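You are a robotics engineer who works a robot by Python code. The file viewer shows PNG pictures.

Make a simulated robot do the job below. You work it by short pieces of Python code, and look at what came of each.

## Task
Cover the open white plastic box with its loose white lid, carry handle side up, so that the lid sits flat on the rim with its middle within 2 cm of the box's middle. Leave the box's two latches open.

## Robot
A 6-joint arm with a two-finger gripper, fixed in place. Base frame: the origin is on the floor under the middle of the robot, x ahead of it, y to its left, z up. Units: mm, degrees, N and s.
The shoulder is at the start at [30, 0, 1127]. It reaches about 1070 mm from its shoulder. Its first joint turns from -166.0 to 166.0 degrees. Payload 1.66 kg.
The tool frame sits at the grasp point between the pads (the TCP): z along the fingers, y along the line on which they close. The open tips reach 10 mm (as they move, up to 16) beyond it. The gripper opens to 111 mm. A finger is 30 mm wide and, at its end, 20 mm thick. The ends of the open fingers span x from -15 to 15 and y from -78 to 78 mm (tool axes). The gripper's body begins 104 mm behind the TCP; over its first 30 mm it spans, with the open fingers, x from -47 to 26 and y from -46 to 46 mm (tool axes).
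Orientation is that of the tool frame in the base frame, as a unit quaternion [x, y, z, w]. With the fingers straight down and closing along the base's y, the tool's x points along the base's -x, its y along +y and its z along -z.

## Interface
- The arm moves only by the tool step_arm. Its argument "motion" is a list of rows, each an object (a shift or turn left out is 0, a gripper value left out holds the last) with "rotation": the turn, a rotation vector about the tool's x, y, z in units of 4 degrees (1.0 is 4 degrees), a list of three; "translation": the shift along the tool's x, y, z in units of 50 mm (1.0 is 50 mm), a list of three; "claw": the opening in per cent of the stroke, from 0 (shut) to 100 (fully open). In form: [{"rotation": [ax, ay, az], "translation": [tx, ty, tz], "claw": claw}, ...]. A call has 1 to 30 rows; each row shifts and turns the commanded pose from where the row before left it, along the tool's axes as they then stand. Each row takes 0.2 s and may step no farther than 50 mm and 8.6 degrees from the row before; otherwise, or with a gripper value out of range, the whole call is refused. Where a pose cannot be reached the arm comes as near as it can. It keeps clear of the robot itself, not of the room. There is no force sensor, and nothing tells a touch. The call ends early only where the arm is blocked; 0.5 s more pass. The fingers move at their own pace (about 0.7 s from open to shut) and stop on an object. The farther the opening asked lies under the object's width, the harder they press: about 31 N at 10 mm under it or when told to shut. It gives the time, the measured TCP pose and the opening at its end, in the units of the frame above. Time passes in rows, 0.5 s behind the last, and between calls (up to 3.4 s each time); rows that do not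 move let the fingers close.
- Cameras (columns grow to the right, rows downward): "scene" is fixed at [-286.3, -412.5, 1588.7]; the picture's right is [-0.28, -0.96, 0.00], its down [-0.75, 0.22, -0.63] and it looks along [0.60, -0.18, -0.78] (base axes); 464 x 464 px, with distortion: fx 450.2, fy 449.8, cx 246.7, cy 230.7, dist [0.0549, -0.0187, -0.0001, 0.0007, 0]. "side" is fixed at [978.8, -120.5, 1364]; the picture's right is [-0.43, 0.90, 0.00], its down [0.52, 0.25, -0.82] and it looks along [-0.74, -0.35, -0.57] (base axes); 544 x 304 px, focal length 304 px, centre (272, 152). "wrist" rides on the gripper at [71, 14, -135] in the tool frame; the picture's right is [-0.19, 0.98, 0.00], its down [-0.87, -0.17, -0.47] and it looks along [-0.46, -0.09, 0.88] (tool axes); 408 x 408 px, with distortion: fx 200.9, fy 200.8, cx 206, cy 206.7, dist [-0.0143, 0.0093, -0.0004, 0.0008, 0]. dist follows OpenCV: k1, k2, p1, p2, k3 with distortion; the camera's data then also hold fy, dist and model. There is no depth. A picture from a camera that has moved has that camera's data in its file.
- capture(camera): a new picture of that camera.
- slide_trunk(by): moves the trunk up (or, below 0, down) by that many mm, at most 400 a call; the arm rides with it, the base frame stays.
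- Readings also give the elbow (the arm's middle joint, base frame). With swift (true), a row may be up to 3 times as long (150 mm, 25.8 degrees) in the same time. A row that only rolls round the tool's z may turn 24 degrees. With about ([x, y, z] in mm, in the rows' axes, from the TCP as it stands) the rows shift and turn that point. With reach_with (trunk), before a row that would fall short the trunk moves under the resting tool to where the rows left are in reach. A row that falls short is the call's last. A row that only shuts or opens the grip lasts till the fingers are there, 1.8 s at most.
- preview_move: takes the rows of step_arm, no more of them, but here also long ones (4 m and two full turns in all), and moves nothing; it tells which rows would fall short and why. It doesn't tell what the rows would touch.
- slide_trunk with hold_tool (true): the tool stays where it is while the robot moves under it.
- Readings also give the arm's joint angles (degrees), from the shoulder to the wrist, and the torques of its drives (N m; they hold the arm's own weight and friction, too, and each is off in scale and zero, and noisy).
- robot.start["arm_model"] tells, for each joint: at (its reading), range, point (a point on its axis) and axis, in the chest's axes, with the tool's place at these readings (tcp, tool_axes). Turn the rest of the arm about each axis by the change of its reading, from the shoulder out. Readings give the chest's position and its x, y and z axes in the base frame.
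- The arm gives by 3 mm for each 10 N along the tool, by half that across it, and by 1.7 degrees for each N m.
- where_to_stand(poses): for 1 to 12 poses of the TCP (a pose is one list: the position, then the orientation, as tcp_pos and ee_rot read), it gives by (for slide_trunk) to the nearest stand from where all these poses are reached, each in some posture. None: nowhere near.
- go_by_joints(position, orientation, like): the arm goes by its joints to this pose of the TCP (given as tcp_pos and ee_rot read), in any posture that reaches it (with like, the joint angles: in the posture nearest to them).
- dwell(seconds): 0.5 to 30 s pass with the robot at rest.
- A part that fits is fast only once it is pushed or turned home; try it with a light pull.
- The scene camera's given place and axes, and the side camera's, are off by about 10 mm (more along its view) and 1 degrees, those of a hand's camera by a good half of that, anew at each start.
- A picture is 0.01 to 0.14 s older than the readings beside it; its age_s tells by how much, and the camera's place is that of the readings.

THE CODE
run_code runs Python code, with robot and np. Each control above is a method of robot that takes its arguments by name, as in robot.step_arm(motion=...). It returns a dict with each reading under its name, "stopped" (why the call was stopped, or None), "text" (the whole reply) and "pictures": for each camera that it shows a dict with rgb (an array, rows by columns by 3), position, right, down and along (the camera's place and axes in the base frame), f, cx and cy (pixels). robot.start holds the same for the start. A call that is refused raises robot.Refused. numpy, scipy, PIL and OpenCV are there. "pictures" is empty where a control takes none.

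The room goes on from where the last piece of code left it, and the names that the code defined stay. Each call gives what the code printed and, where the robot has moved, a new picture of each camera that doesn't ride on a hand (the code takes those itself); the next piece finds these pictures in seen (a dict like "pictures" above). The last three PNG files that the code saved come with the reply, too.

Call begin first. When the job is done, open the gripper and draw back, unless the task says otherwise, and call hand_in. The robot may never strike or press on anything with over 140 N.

Request:
begin()

```text
The code runs in /workdir/runs/start0.
time: 0.0
tcp_pos: [342.7, -250.6, 1026.4]
ee_rot: [-0.001, 1.0, 0.0, 0.0]
width: 110.7
joint angles: [38.6, 5.8, 0.0, 130.4, 0.0, 90.0, -38.6]
joint torques: [-0.18, -12.0, -0.52, -14.17, -0.08, -0.05, 0.02]
elbow: [59.3, -24.3, 1503.0]
trunk travel left (down, up): [-125.0, 465.0]
chest position: [0.4, -0.6, 1128.1]
chest axes: [[1.0, -0.0004, 0.0], [0.0004, 1.0, 0.0], [0.0, 0.0, 1.0]]
at 0 s; pictures: scene, side
```

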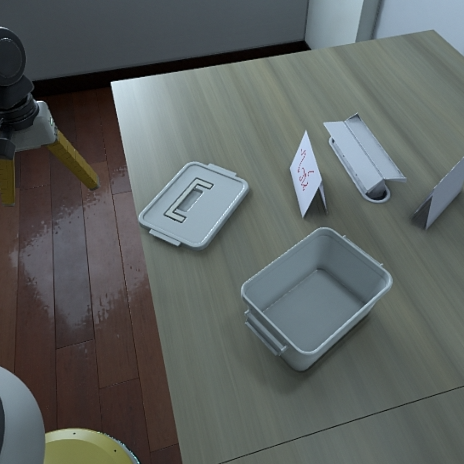

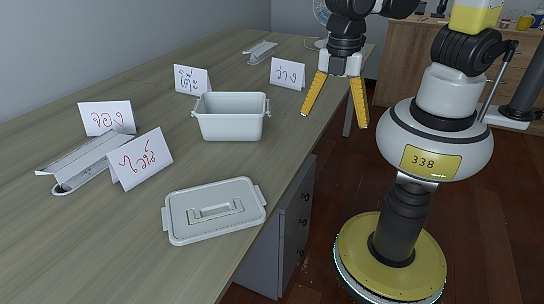

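```python
from PIL import Image
import cv2
print({k:v for k,v in robot.start.items() if k not in('pictures',)})
r=robot.capture(camera='wrist')
print(r.keys()); print({k:v for k,v in r['pictures']['wrist'].items() if k!='rgb'})
def save(p,name,scale=2,crop=None):
    im=Image.fromarray(p['rgb'])
    if crop: im=im.crop(crop)
    im=im.resize((int(im.width*scale),int(im.height*scale)),Image.LANCZOS); im.save(name)
save(r['pictures']['wrist'],'w.png')
S=robot.start['pictures']
for c in S: print(c,{k:v for k,v in S[c].items() if k!='rgb'})
save(S['scene'],'sc.png',2.5); save(S['side'],'si.png',2.5)
```

```text
{'stopped': None, 'text': 'time: 0.0\ntcp_pos: [342.7, -250.6, 1026.4]\nee_rot: [-0.001, 1.0, 0.0, 0.0]\nwidth: 110.7\njoint angles: [38.6, 5.8, 0.0, 130.4, 0.0, 90.0, -38.6]\njoint torques: [-0.18, -12.0, -0.52, -14.17, -0.08, -0.05, 0.02]\nelbow: [59.3, -24.3, 1503.0]\ntrunk travel left (down, up): [-125.0, 465.0]\nchest position: [0.4, -0.6, 1128.1]\nchest axes: [[1.0, -0.0004, 0.0], [0.0004, 1.0, 0.0], [0.0, 0.0, 1.0]]', 'time': 0.0, 'tcp_pos': [342.7, -250.6, 1026.4], 'ee_rot': [-0.001, 1.0, 0.0, 0.0], 'width': 110.7, 'joint angles': [38.6, 5.8, 0.0, 130.4, 0.0, 90.0, -38.6], 'joint torques': [-0.18, -12.0, -0.52, -14.17, -0.08, -0.05, 0.02], 'elbow': [59.3, -24.3, 1503.0], 'trunk travel left (down, up)': [-125.0, 465.0], 'chest position': [0.4, -0.6, 1128.1], 'chest axes': [[1.0, -0.0004, 0.0], [0.0004, 1.0, 0.0], [0.0, 0.0, 1.0]], 'arm_model': {'at': [38.58, 5.83, 0.0, 130.45, 0.0, 90.0, -38.55], 'range': [[-164.0, 164.0], [-52.0, 84.0], [0.0, 0.0], [28.0, 167.0], [-164.0, 164.0], [-115.0, 115.0], [-172.0, 172.0]], 'point': [[30.0, 0.0, -167.5], [30.0, 0.0, 0.0], [38.9, -7.1, 111.7], [59.7, -23.7, 372.5], [265.3, -187.7, 148.2], [343.5, -250.1, 148.2], [343.5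, -250.1, 83.2]], 'axis': [[0.0, 0.0, -1.0], [0.0, 0.0, 0.0], [0.0, 0.0, 0.0], [0.0, 0.0, 0.0], [0.7818, -0.6236, 0.0], [0.6235, 0.7818, -0.0001], [0.0, -0.0001, -1.0]], 'slides': [False, False, False, False, False, False, False], 'tcp': [343.5, -250.1, -101.6], 'tool_axes': [[-1.0, 0.0004, 0.0], [0.0004, 1.0, -0.0001], [0.0, -0.0001, -1.0]]}}
dict_keys(['stopped', 'text', 'taken', 'pictures'])
{'position': array([ 272.2, -235.1, 1161. ]), 'right': array([0.1891, 0.982 , 0.001 ]), 'down': array([ 0.8662, -0.1672,  0.4709]), 'along': array([ 0.4626, -0.0882, -0.8821]), 'f': 200.9, 'cx': 206.0, 'cy': 206.7, 'fy': 200.8, 'dist': array([-0.0143,  0.0093, -0.0004,  0.0008,  0.    ]), 'model': 'radial', 'age_s': 0.047}
scene {'position': array([-286.3, -412.5, 1588.7]), 'right': array([-0.285 , -0.9585,  0.    ]), 'down': array([-0.7481,  0.2224, -0.6252]), 'along': array([ 0.5993, -0.1782, -0.7805]), 'f': 450.2, 'cx': 246.7, 'cy': 230.7, 'fy': 449.8, 'dist': array([ 0.0549, -0.0187, -0.0001,  0.0007,  0.    ]), 'model': 'radial', 'age_s': 0.029}
wrist {'position': array([ 272.2, -235.1, 1161. ]), 'right': array([0.1891, 0.982 , 0.001 ]), 'down': array([ 0.8662, -0.1672,  0.4709]), 'along': array([ 0.4626, -0.0882, -0.8821]), 'f': 200.9, 'cx': 206.0, 'cy': 206.7, 'fy': 200.8, 'dist': array([-0.0143,  0.0093, -0.0004,  0.0008,  0.    ]), 'model': 'radial', 'age_s': 0.047}
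side {'position': array([ 978.8, -120.5, 1364. ]), 'right': array([-0.4306,  0.9026,  0.    ]), 'down': array([ 0.5188,  0.2475, -0.8183]), 'along': array([-0.7385, -0.3523, -0.5748]), 'f': 304.2, 'cx': 272.0, 'cy': 152.0, 'age_s': 0.025}
at 0 s; pictures: w.png, sc.png, si.png
```

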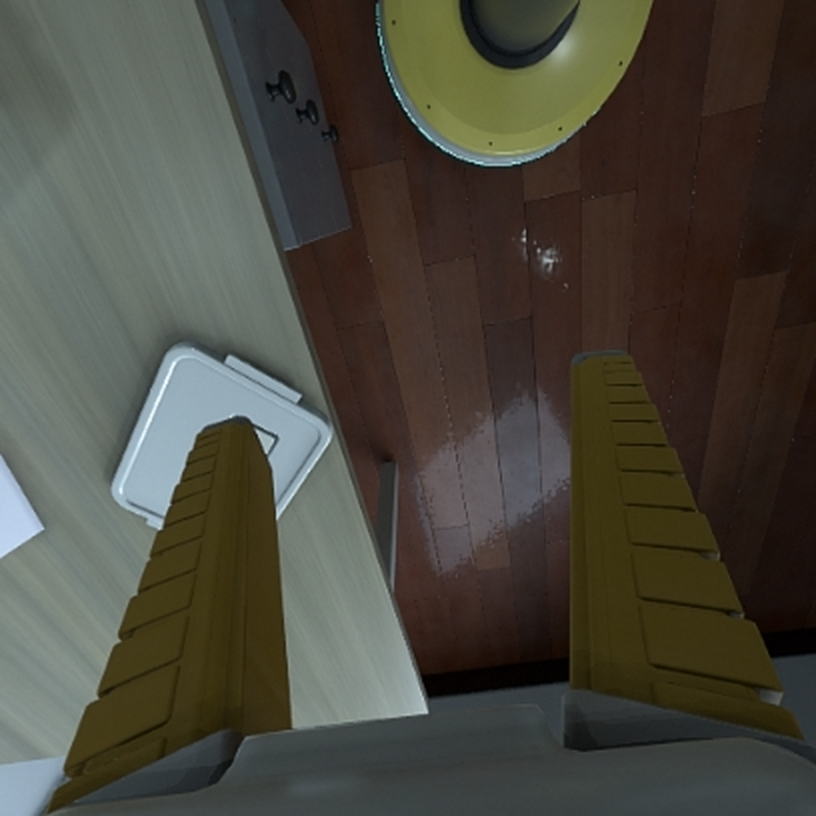

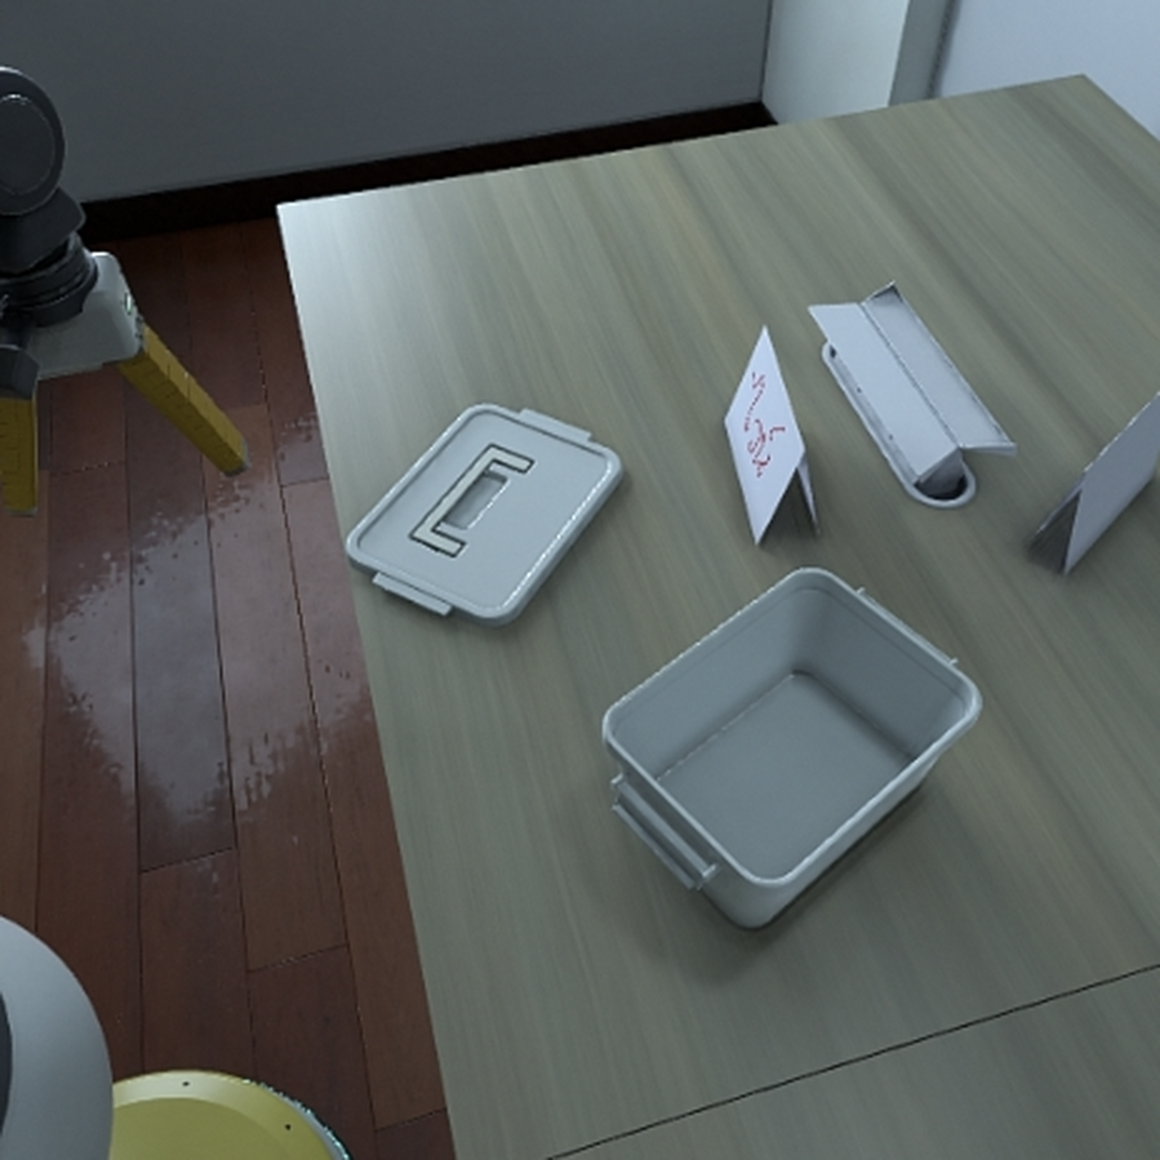

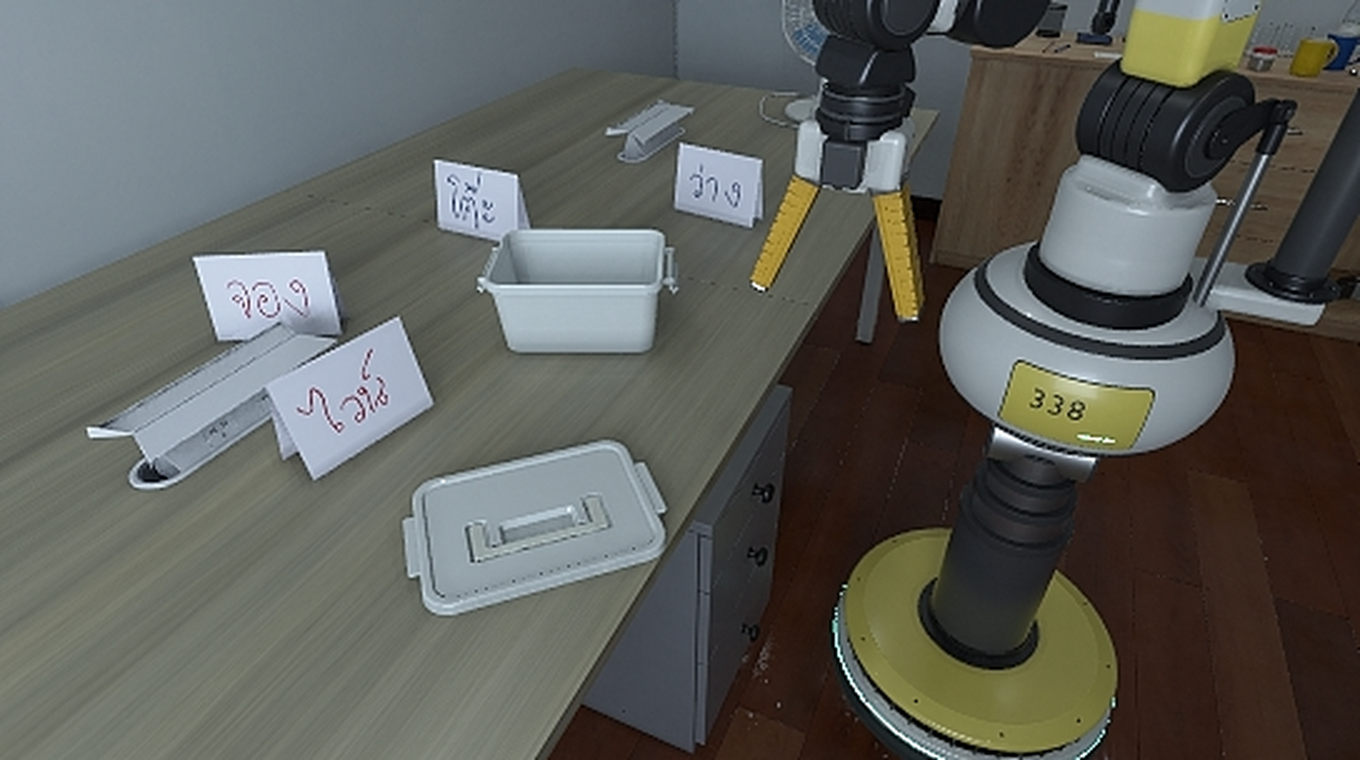

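```python
from scipy.spatial.transform import Rotation as R
np.set_printoptions(precision=1,suppress=True)
def Kd(p):
    K=np.array([[p['f'],0,p['cx']],[0,p.get('fy',p['f']),p['cy']],[0,0,1.]]); d=np.array(p.get('dist',np.zeros(5)),float); return K,d
def ray(p,uv):
    K,d=Kd(p); n=cv2.undistortPoints(np.array([[uv]],float),K,d)[0,0]
    v=n[0]*np.array(p['right'])+n[1]*np.array(p['down'])+np.array(p['along']); return np.array(p['position'],float),v/np.linalg.norm(v)
def onz(p,uv,z):
    o,v=ray(p,uv); return o+v*(z-o[2])/v[2]
def tri(obs):
    A=np.zeros((3,3));b=np.zeros(3);rs=[]
    for p,uv in obs:
        o,v=ray(p,uv);M=np.eye(3)-np.outer(v,v);A+=M;b+=M@o;rs.append((o,M))
    x=np.linalg.solve(A,b); return x,[round(float(np.linalg.norm(M@(x-o))),1) for o,M in rs]
def proj(p,X):
    K,d=Kd(p);Rm=np.array([p['right'],p['down'],p['along']]);Xc=(np.atleast_2d(X)-p['position'])@Rm.T
    return cv2.projectPoints(Xc.astype(float),np.zeros(3),np.zeros(3),K,d)[0][:,0]
def u(x,y,s=2.5,o=(0,0)): return (o[0]+(x+.5)/s-.5,o[1]+(y+.5)/s-.5)
sc,si=S['scene'],S['side']
for n,a,b in [('lid',(480,407),(437,608)),('lid',(620,465),(415,487)),('lid',(505,612),(617,442)),('lid',(350,545),(664,540)),
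 ('h',(492,445),(473,563)),('h',(412,535),(610,530)),
 ('box',(812,570),(492,285)),('box',(977,700),(510,232)),('box',(765,882),(660,232)),('box',(605,725),(660,287)),('boxb',(760,927),(655,310)),('card',(765,325),(267,385)),('card',(760,545),(433,403))]:
    print(n,tri([(sc,u(*a)),(si,u(*b))]))
```

```text
lid (array([ 641.3, -538.5,  744.2]), [9.9, 9.9])
lid (array([ 517.7, -666.6,  745.9]), [17.2, 17.2])
lid (array([ 349.7, -499.6,  753.6]), [8.7, 8.7])
lid (array([ 470.8, -373.7,  754.1]), [8.4, 8.4])
h (array([ 580. , -539.8,  745.3]), [11.9, 11.9])
h (array([ 476.2, -435.5,  745.3]), [10.5, 10.5])
box (array([ 242.8, -748.8,  861.2]), [12.8, 12.8])
box (array([  90.7, -823.9,  861.6]), [17.3, 17.3])
box (array([  -6.4, -611.4,  867.9]), [14.4, 14.4])
box (array([ 143.7, -539.4,  862. ]), [10.8, 10.8])
boxb (array([   7.9, -622.1,  735.9]), [8.3, 8.3])
card (array([ 551.1, -824.3,  865.3]), [12.6, 12.6])
card (array([ 374.7, -767. ,  740.3]), [14.1, 14.1])
at 0 s; pictures: none, as the robot has not moved
```

```python
st={'p':np.array(robot.start['tcp_pos'],float),'R':R.from_quat(robot.start['ee_rot'])}
cmd={'p':st['p'].copy(),'R':st['R']}
def upd(r,show=True):
    st['p']=np.array(r['tcp_pos'],float);st['R']=R.from_quat(r['ee_rot']);st['w']=r['width'];st['j']=r['joint angles'];st['tq']=r['joint torques']
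    if show: print('t',r['time'],'p',st['p'],'q',r['ee_rot'],'w',r['width'],'stop',r['stopped'],'\n  j',r['joint angles'],'tq',r['joint torques'],'trunk',r.get('trunk travel left (down, up)'))
def rows_to(p0,R0,p1,R1,step=40,ang=7,claw=None):
    d=np.linalg.norm(p1-p0);rv=(R0.inv()*R1).as_rotvec();a=np.degrees(np.linalg.norm(rv))
    n=max(1,int(np.ceil(max(d/step,a/ang))));rows=[]
    for i in range(n):
        Ri=R0*R.from_rotvec(rv*i/n)
        row={'translation':list(map(float,Ri.inv().apply((p1-p0)/n)/50)),'rotation':list(map(float,np.degrees(rv)/n/4))}
        if claw is not None: row['claw']=claw
        rows.append(row)
    return rows
def move(p=None,Rt=None,step=40,ang=7,claw=None,show=True,**kw):
    p=cmd['p'] if p is None else np.array(p,float);Rt=cmd['R'] if Rt is None else Rt
    rows=rows_to(cmd['p'],cmd['R'],p,Rt,step,ang,claw)
    for i in range(0,len(rows),30):
        r=robot.step_arm(motion=rows[i:i+30],**kw)
        if r['stopped']:
            upd(r);print(r['text']);cmd['p']=st['p'].copy();cmd['R']=st['R'];return r
    cmd['p']=p.copy();cmd['R']=Rt
    upd(r,show)
    if show: print('  err',st['p']-p,'deg',np.degrees((st['R']*Rt.inv()).as_rotvec()))
    return r
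def prev(p,Rt):
    r=robot.preview_move(motion=rows_to(cmd['p'],cmd['R'],np.array(p,float),Rt,100,20));print(r['text'])
def down(yaw): # yaw: heading of the tool's -x
    return R.from_euler('z',yaw,degrees=True)*R.from_quat([0,1,0,0])
def frame(z,y):
    z=np.array(z,float);z/=np.linalg.norm(z);y=np.array(y,float);y-=z*(y@z);y/=np.linalg.norm(y)
    return R.from_matrix(np.array([np.cross(y,z),y,z]).T)
W={}
def cap(name,cam='wrist',scale=2.5,crop=None):
    p=robot.capture(camera=cam)['pictures'][cam];W[name]=p;p['tcp']=st['p'].copy();p['R']=st['R'];save(p,name+'.png',scale,crop);return p
def tilt(Rb,deg): return Rb*R.from_euler('y',deg,degrees=True)
Rt=tilt(down(-45),27)
print(Rt.as_matrix().round(2).tolist())
cam=np.array([485,-510,990.]);p=cam-Rt.apply([71,14,-135]);print(p)
prev(p,Rt)
```

```text
[[-0.63, 0.71, -0.32], [0.63, 0.71, 0.32], [0.45, -0.0, -0.89]]
[ 476.5 -521.3  837.5]
every row is in reach
at 0 s; pictures: scene, side
```

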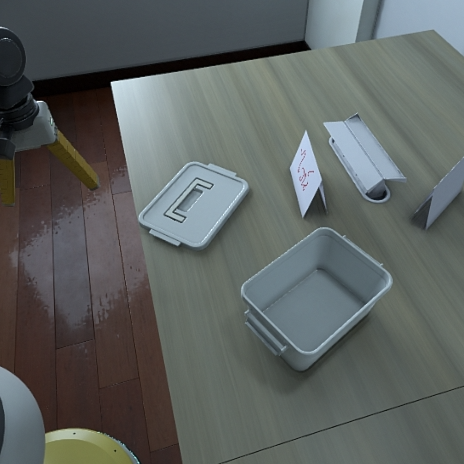

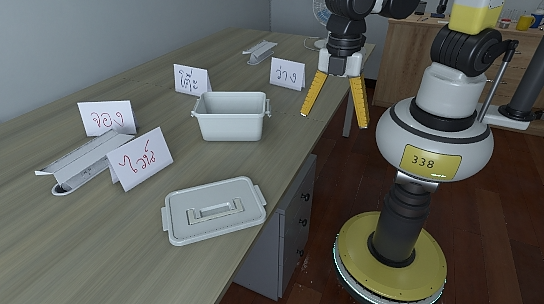

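```python
move([480,-500,900],down(-45))
cap('a1')
move([500,-545,845],tilt(down(-45),20))
cap('a2')
```

```text
t 2.1 p [ 479.8 -497.8  897.4] q [0.384, 0.923, -0.001, 0.001] w 110.7 stop None 
  j [47.9, 52.4, 0.0, 127.2, -0.1, 90.1, -2.7] tq [-0.28, -27.33, -1.04, -14.35, -0.13, -0.04, -0.01] trunk [-125.0, 465.0]
  err [-0.2  2.2 -2.6] deg [-0.1 -0.1 -0.2]
t 3.4 p [ 499.6 -546.5  842.4] q [0.376, 0.91, 0.066, -0.16] w 110.7 stop None 
  j [48.9, 83.2, 0.0, 105.7, -1.5, 110.0, -4.2] tq [-0.41, -33.3, -0.74, -16.31, -0.14, 0.34, 0.06] trunk [-125.0, 465.0]
  err [-0.4 -1.5 -2.6] deg [-0.1 -0.   0.1]
at 3 s; pictures: scene, side, a1.png, a2.png
```

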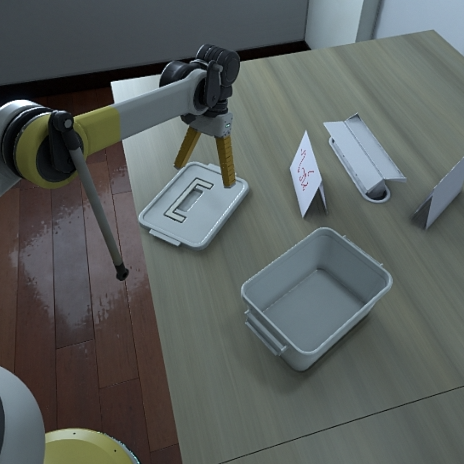

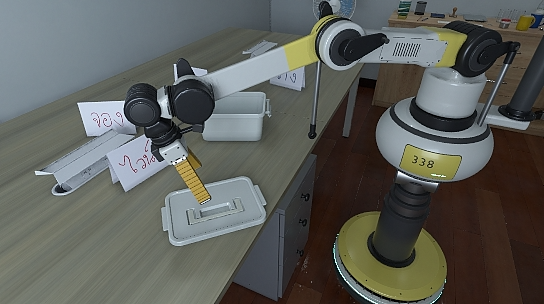

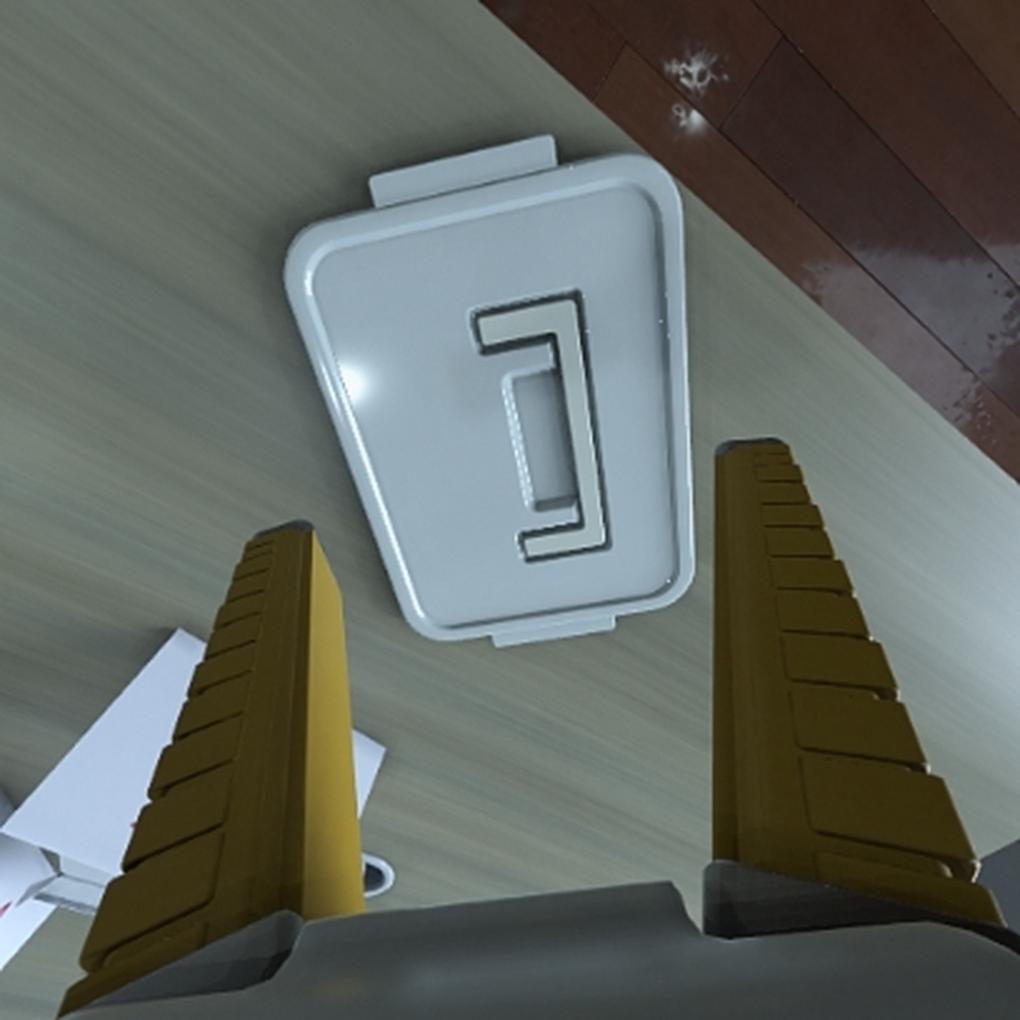

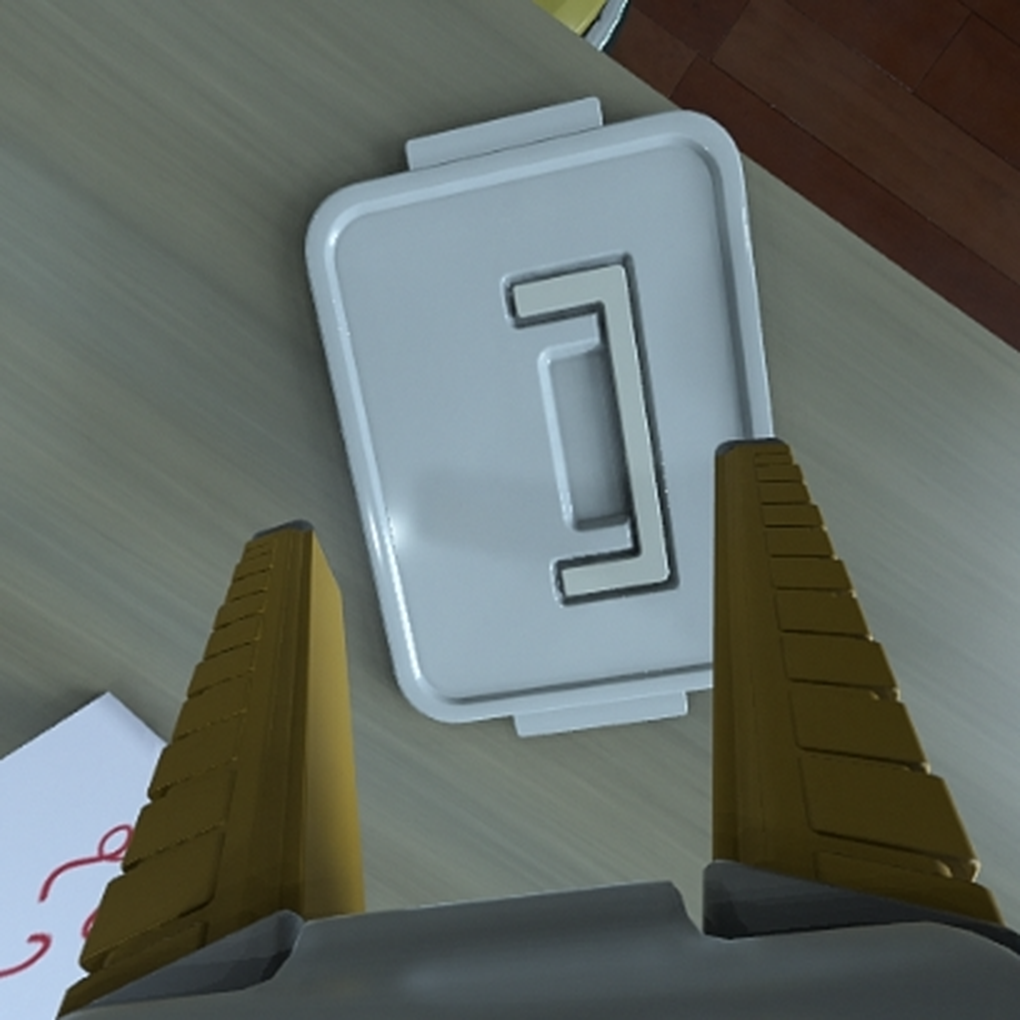

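```python
print('rod end',tri([(seen['scene'],(122,276)),(seen['side'],(312,138))]))
move([480,-500,900],down(-45))
r=robot.slide_trunk(by=-100,hold_tool=True);upd(r);print(r['elbow'])
move([500,-520,860],tilt(down(45),10)); cap('a3')
move([500,-520,870],down(-45))
move([495,-520,860],tilt(down(-135),10)); cap('a4')
```

```text
rod end (array([ 228.7, -332.1,  873.4]), [12.2, 12.2])
t 4.4 p [ 483.1 -500.6  898.4] q [0.382, 0.924, 0.0, 0.001] w 110.7 stop None 
  j [48.0, 52.5, 0.0, 126.7, 0.0, 90.0, -3.0] tq [0.66, -28.37, -0.58, -14.58, -0.07, 0.0, -0.01] trunk [-125.0, 465.0]
  err [ 3.1 -0.6 -1.6] deg [-0.  -0.1  0.1]
t 6.5 p [ 482.2 -499.7  900.5] q [0.383, 0.924, 0.002, -0.002] w 110.7 stop None 
  j [48.0, 44.4, 0.0, 115.1, 0.1, 90.3, -3.0] tq [0.39, -26.32, -1.23, -15.83, -0.14, -0.03, 0.01] trunk [-25.0, 565.0]
[205.0, -196.5, 1296.7]
t 9.6 p [ 501.5 -520.5  859.3] q [-0.381, 0.921, -0.032, -0.078] w 110.7 stop None 
  j [44.4, 51.6, 0.0, 116.9, -9.8, 90.2, -89.3] tq [-0.1, -28.23, -0.51, -15.82, -0.33, -0.1, 0.05] trunk [-25.0, 565.0]
  err [ 1.5 -0.5 -0.7] deg [ 0.3 -0.2 -0.1]
t 12.7 p [ 501.4 -521.2  869.2] q [0.383, 0.924, -0.002, -0.002] w 110.7 stop None 
  j [47.8, 50.7, 0.0, 115.1, -0.3, 90.0, -2.8] tq [0.54, -28.46, -0.93, -15.97, -0.02, -0.03, 0.02] trunk [-25.0, 565.0]
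  err [ 1.4 -1.2 -0.8] deg [-0.1  0.3 -0. ]
t 15.8 p [ 494.7 -520.8  859.7] q [0.922, 0.379, 0.079, -0.032] w 110.7 stop None 
  j [51.7, 51.4, 0.0, 116.9, 9.8, 91.1, 83.7] tq [0.01, -27.59, -0.59, -16.47, 0.09, -0.08, 0.04] trunk [-25.0, 565.0]
  err [-0.3 -0.8 -0.3] deg [-0.2  0.1 -0.3]
at 16 s; pictures: scene, side, a3.png, a4.png
```

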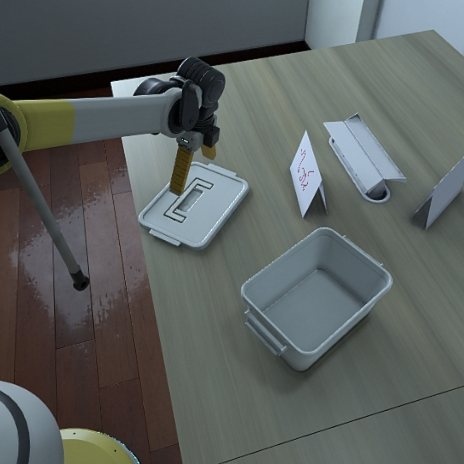

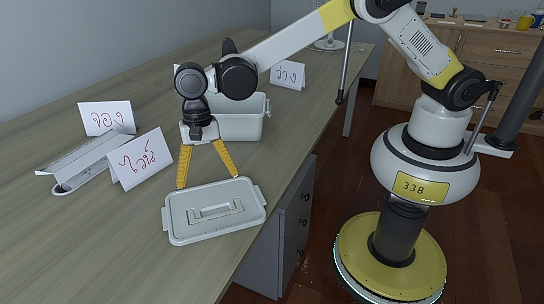

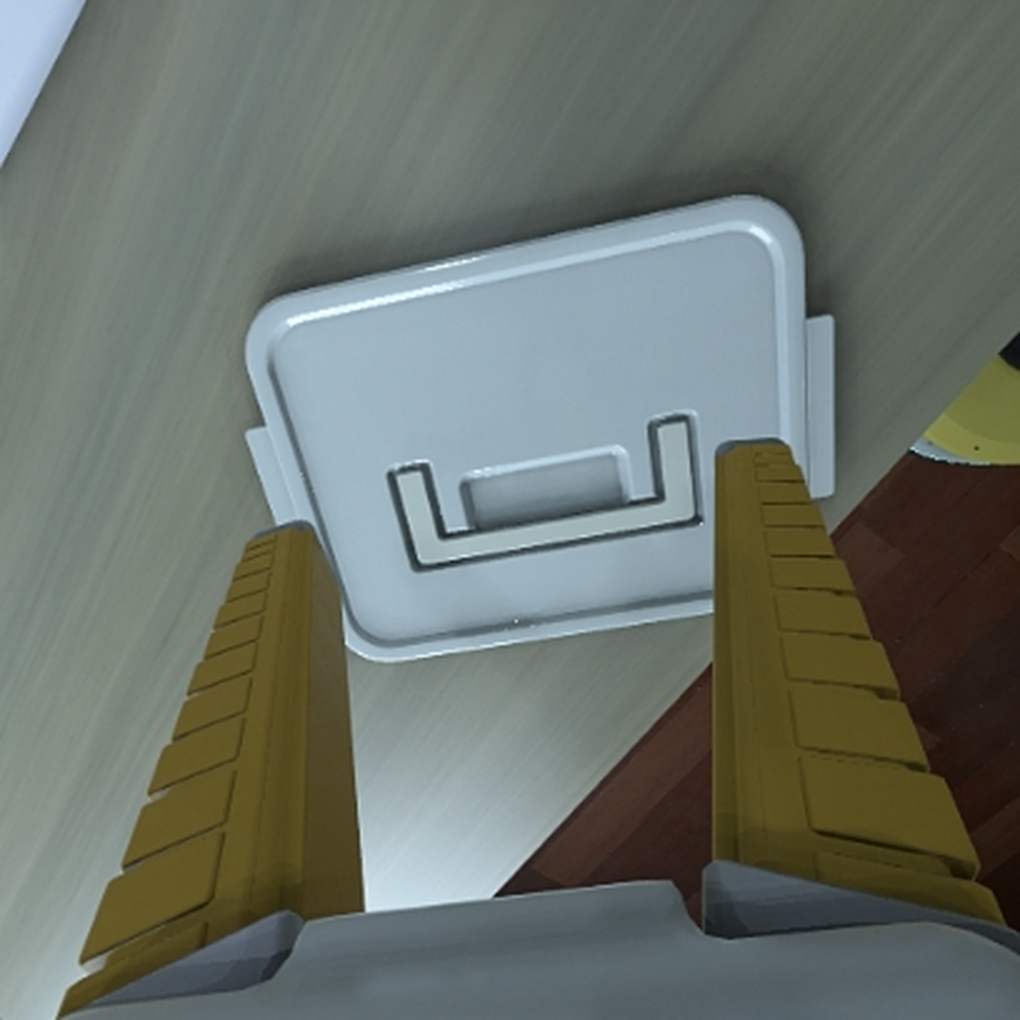

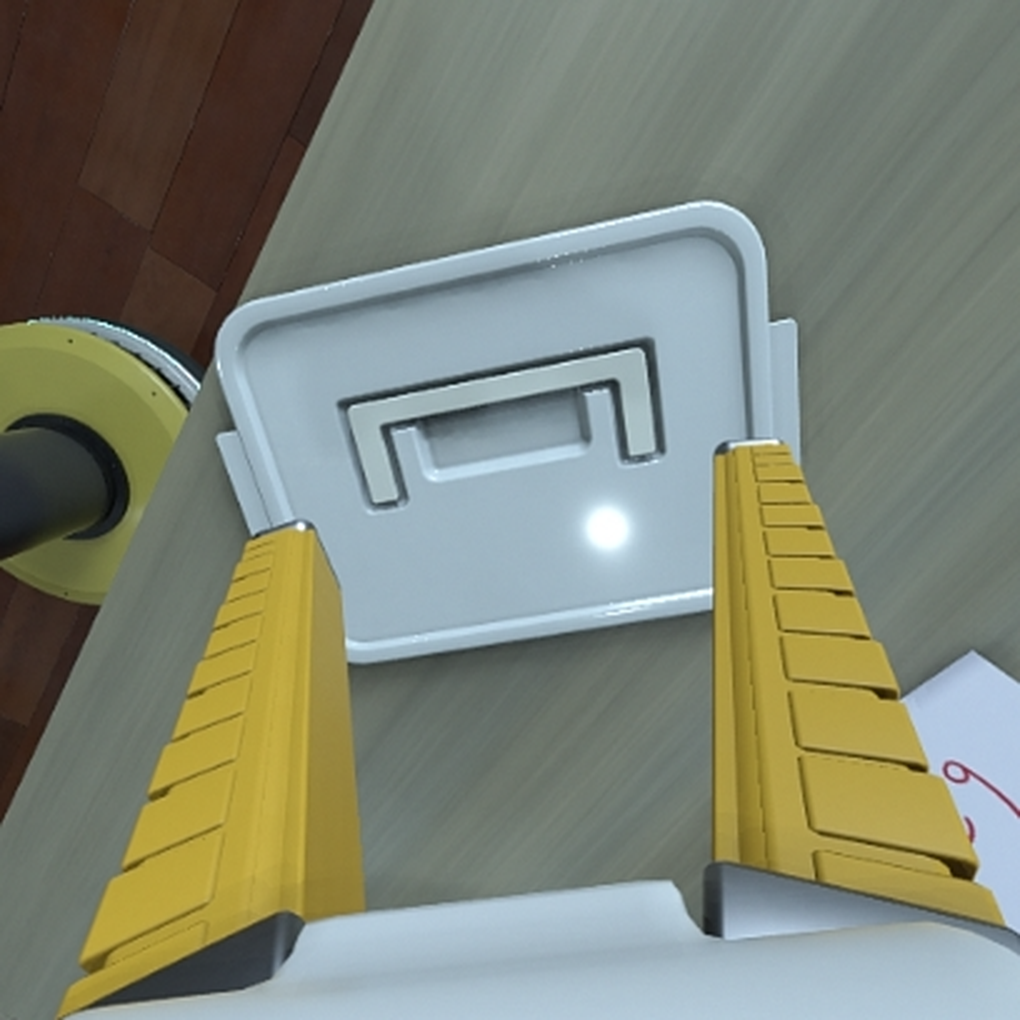

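```python
from scipy.optimize import least_squares
F={'H1':{'a1':(573,299),'a2':(622,266),'a3':(695,517),'a4':(349,407)},
'H2':{'a1':(603,543),'a2':(668,580),'a3':(421,565),'a4':(643,348)},
'H3':{'a1':(556,332),'a2':(605,302),'a3':(665,500),'a4':(381,424)},
'H4':{'a1':(585,527),'a2':(640,553),'a3':(446,539),'a4':(619,379)},
'T1':{'a1':(552,135),'a2':(598,97),'a3':(834,494),'a4':(217,434)},
'T2':{'a1':(370,177),'a2':(406,142),'a3':(833,315)},
'T3':{'a1':(615,628),'a2':(688,713),'a4':(795,319)},
'T4':{'a1':(496,647),'a2':(519,737),'a3':(246,430)},
'C1':{'a1':(181,628),'a2':(108,692),'a4':(974,651)}}
for k,o in F.items(): print(k,tri([(W[n],u(*uv)) for n,uv in o.items()]))
def corr(p,x):
    q=dict(p);Rc=np.array([p['right'],p['down'],p['along']]).T
    q['position']=p['position']+p['R'].apply(x[:3]);Rn=Rc@R.from_rotvec(np.radians(x[3:6])).as_matrix()
    q['right'],q['down'],q['along']=Rn.T;return q
def ba(F):
    ks=list(F);X0=np.array([tri([(W[n],u(*uv)) for n,uv in F[k].items()])[0] for k in ks])
    def res(v):
        x=v[:6];X=v[6:].reshape(-1,3);o=[];C={n:corr(W[n],x) for n in W if 'R' in W[n]}
        for k,P in zip(ks,X):
            for n,uv in F[k].items(): o+=list((proj(C[n],P)[0]-u(*uv))/0.6)
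        return np.r_[o,x[:3]/5,x[3:]/0.6]
    s=least_squares(res,np.r_[np.zeros(6),X0.ravel()])
    print('x',s.x[:6].round(2).tolist(),'rms',np.sqrt(np.mean(s.fun**2))*.6,'sd',np.sqrt(np.diag(np.linalg.inv(s.jac.T@s.jac)))[:9].round(2).tolist())
    return s.x[:6],dict(zip(ks,s.x[6:].reshape(-1,3)))
xw,P=ba(F);print(P)
save(W['a2'],'z1.png',6,(170,80,310,260));save(W['a4'],'z2.png',6,(110,70,330,230));save(W['a3'],'z3.png',6,(130,140,310,270))
```

```text
H1 (array([ 475.2, -441.2,  778.1]), [2.6, 6.0, 3.3, 2.7])
H2 (array([ 565.9, -534. ,  787.1]), [2.6, 5.0, 2.4, 2.4])
H3 (array([ 477.1, -457.2,  778.5]), [2.4, 5.5, 2.4, 3.1])
H4 (array([ 550.2, -532. ,  785.6]), [2.0, 4.6, 2.5, 1.1])
T1 (array([ 430.6, -396.6,  778.7]), [2.4, 6.1, 3.2, 3.3])
T2 (array([ 373.6, -449.8,  770.2]), [2.0, 4.4, 4.0])
T3 (array([ 608.2, -577.4,  788. ]), [1.1, 3.5, 2.7])
T4 (array([ 556.2, -630.9,  789.1]), [1.7, 2.9, 1.9])
C1 (array([ 502.3, -437. , 1053.2]), [61.8, 30.2, 34.6])
x [55.84, 11.0, 3.05, -10.68, 0.15, -3.2] rms 5.6564576247854825 sd [1.9, 0.75, 2.56, 0.23, 0.16, 0.33, 0.74, 1.02, 1.45]
{'H1': array([ 466.6, -432.3,  770.4]), 'H2': array([ 578.4, -527.9,  780.3]), 'H3': array([ 469.8, -449.1,  769.9]), 'H4': array([ 560.5, -527.7,  776. ]), 'T1': array([ 417. , -390.6,  773.2]), 'T2': array([ 359.2, -451.4,  758. ]), 'T3': array([ 620.7, -561.4,  805.7]), 'T4': array([ 567. , -640.1,  794.9]), 'C1': array([ 862.5, 2526.6, 3016.4])}
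at 16 s; pictures: z1.png, z2.png, z3.png
```

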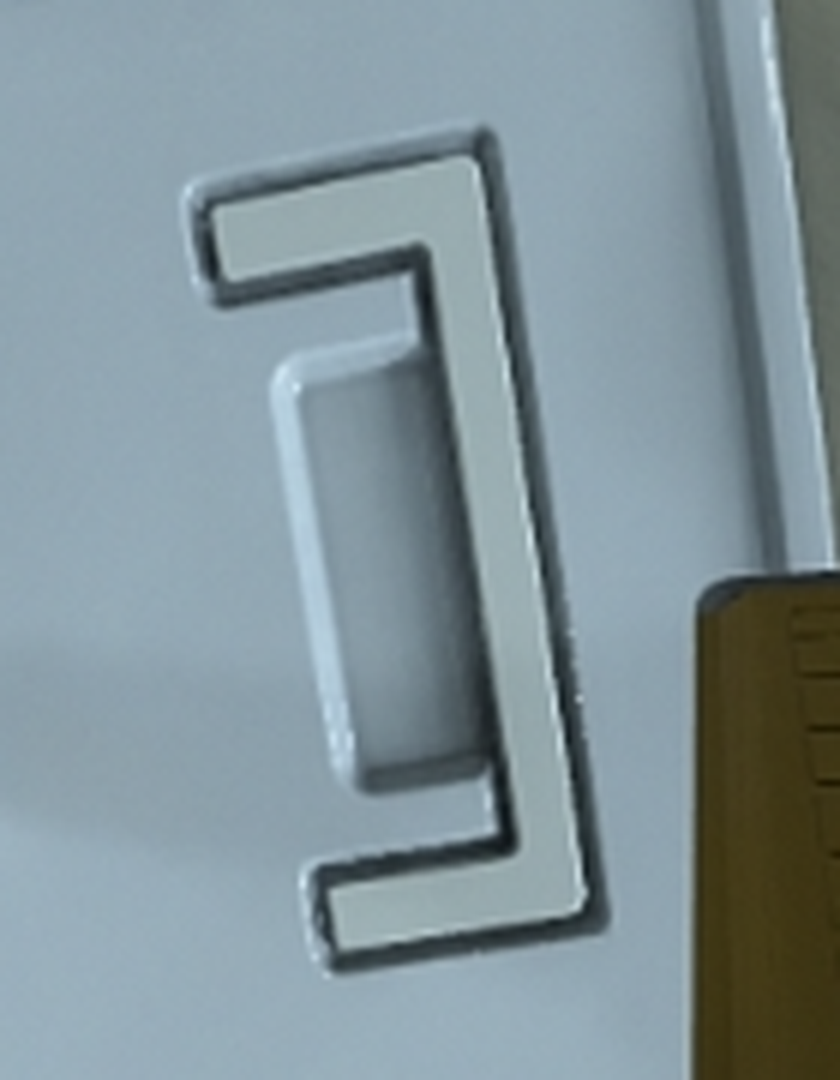

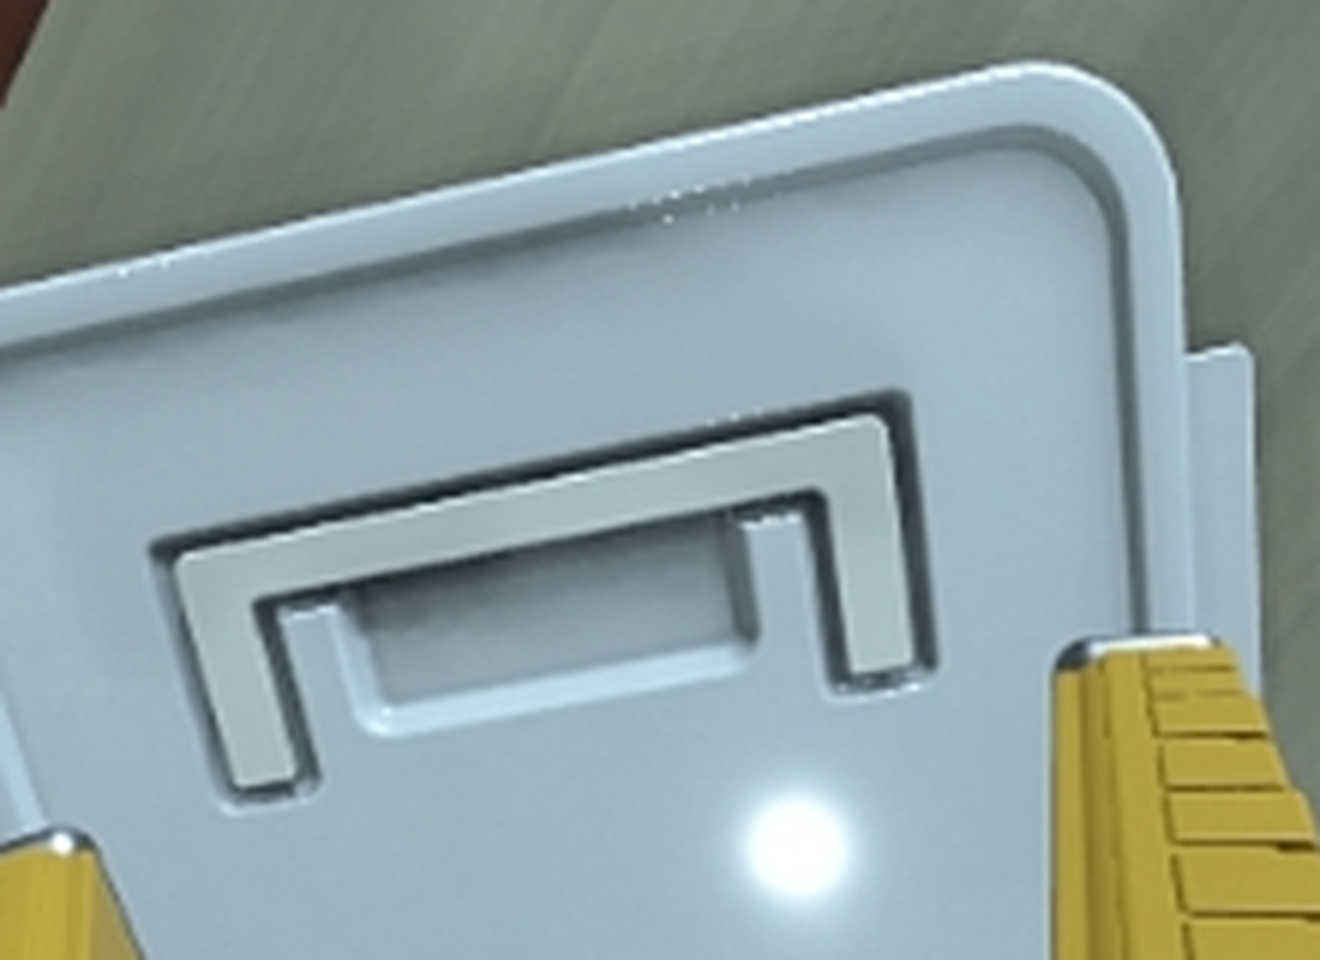

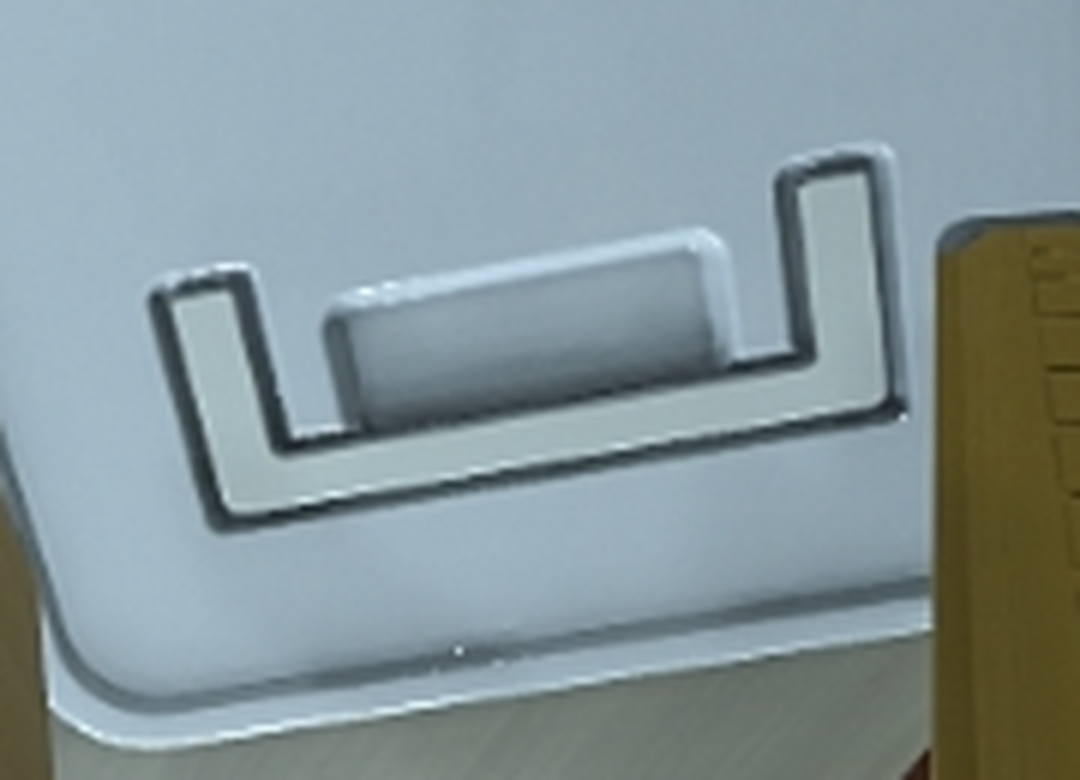

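```python
F.pop('C1');xw,P=ba(F);print(P)
move([560,-450,860],down(-135))
move([590,-425,830],tilt(down(-135),-15)); cap('a5')
move([560,-450,880],down(-135))
move([420,-440,860],down(-45))
move([400,-425,820],tilt(down(-45),-15)); cap('a6')
```

```text
x [2.16, -0.49, 0.88, 1.11, 0.37, 0.04] rms 0.37435714307926193 sd [1.61, 1.23, 2.9, 0.28, 0.28, 0.56, 0.99, 1.12, 1.93]
{'H1': array([ 472.7, -432.7,  756.8]), 'H2': array([ 573.9, -534.6,  758.8]), 'H3': array([ 474.8, -450. ,  756.9]), 'H4': array([ 556.1, -532.3,  758. ]), 'T1': array([ 424.5, -384.9,  759.6]), 'T2': array([ 364.6, -443.9,  758.7]), 'T3': array([ 621.5, -582.5,  759.8]), 'T4': array([ 563.6, -643.9,  756.9])}
t 16.9 p [ 561.2 -449.4  860.1] q [0.923, 0.384, -0.002, 0.0] w 110.7 stop None 
  j [40.2, 50.5, 0.0, 117.1, -0.2, 90.1, 94.7] tq [0.16, -28.02, -0.85, -15.86, -0.08, -0.11, 0.06] trunk [-25.0, 565.0]
  err [1.2 0.6 0.1] deg [-0.1  0.2  0.2]
t 17.9 p [ 591.4 -425.   829.3] q [0.916, 0.379, -0.121, 0.049] w 110.7 stop None 
  j [32.0, 56.6, 0.0, 118.6, -14.7, 93.4, 102.6] tq [-0.5, -29.44, -0.67, -15.73, -0.45, -0.03, 0.07] trunk [-25.0, 565.0]
  err [ 1.4  0.  -0.7] deg [ 0.1  0.1 -0.1]
t 18.9 p [ 562.1 -451.5  881. ] q [0.924, 0.384, -0.001, 0.001] w 110.7 stop None 
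  j [40.2, 49.2, 0.0, 114.6, -0.1, 90.0, 94.7] tq [0.53, -27.88, -1.26, -16.69, -0.1, 0.13, 0.1] trunk [-25.0, 565.0]
  err [ 2.1 -1.5  1. ] deg [-0.1  0.1  0.1]
t 21.9 p [ 419.8 -440.3  860.5] q [0.382, 0.924, 0.0, 0.003] w 110.7 stop None 
  j [48.5, 36.2, 0.0, 129.7, 0.0, 89.7, -3.6] tq [-0.68, -22.6, -0.83, -14.67, -0.1, 0.01, 0.06] trunk [-25.0, 565.0]
  err [-0.2 -0.3  0.5] deg [-0.1 -0.3  0.1]
t 23.0 p [ 401.2 -426.1  820. ] q [0.379, 0.916, -0.049, 0.12] w 110.7 stop None 
  j [49.2, 32.5, 0.0, 144.8, 1.0, 75.1, -4.5] tq [0.19, -20.35, -1.11, -11.78, -0.05, -0.26, 0.02] trunk [-25.0, 565.0]
  err [ 1.2 -1.1  0. ] deg [0.1 0.  0.1]
at 23 s; pictures: scene, side, a5.png, a6.png
```

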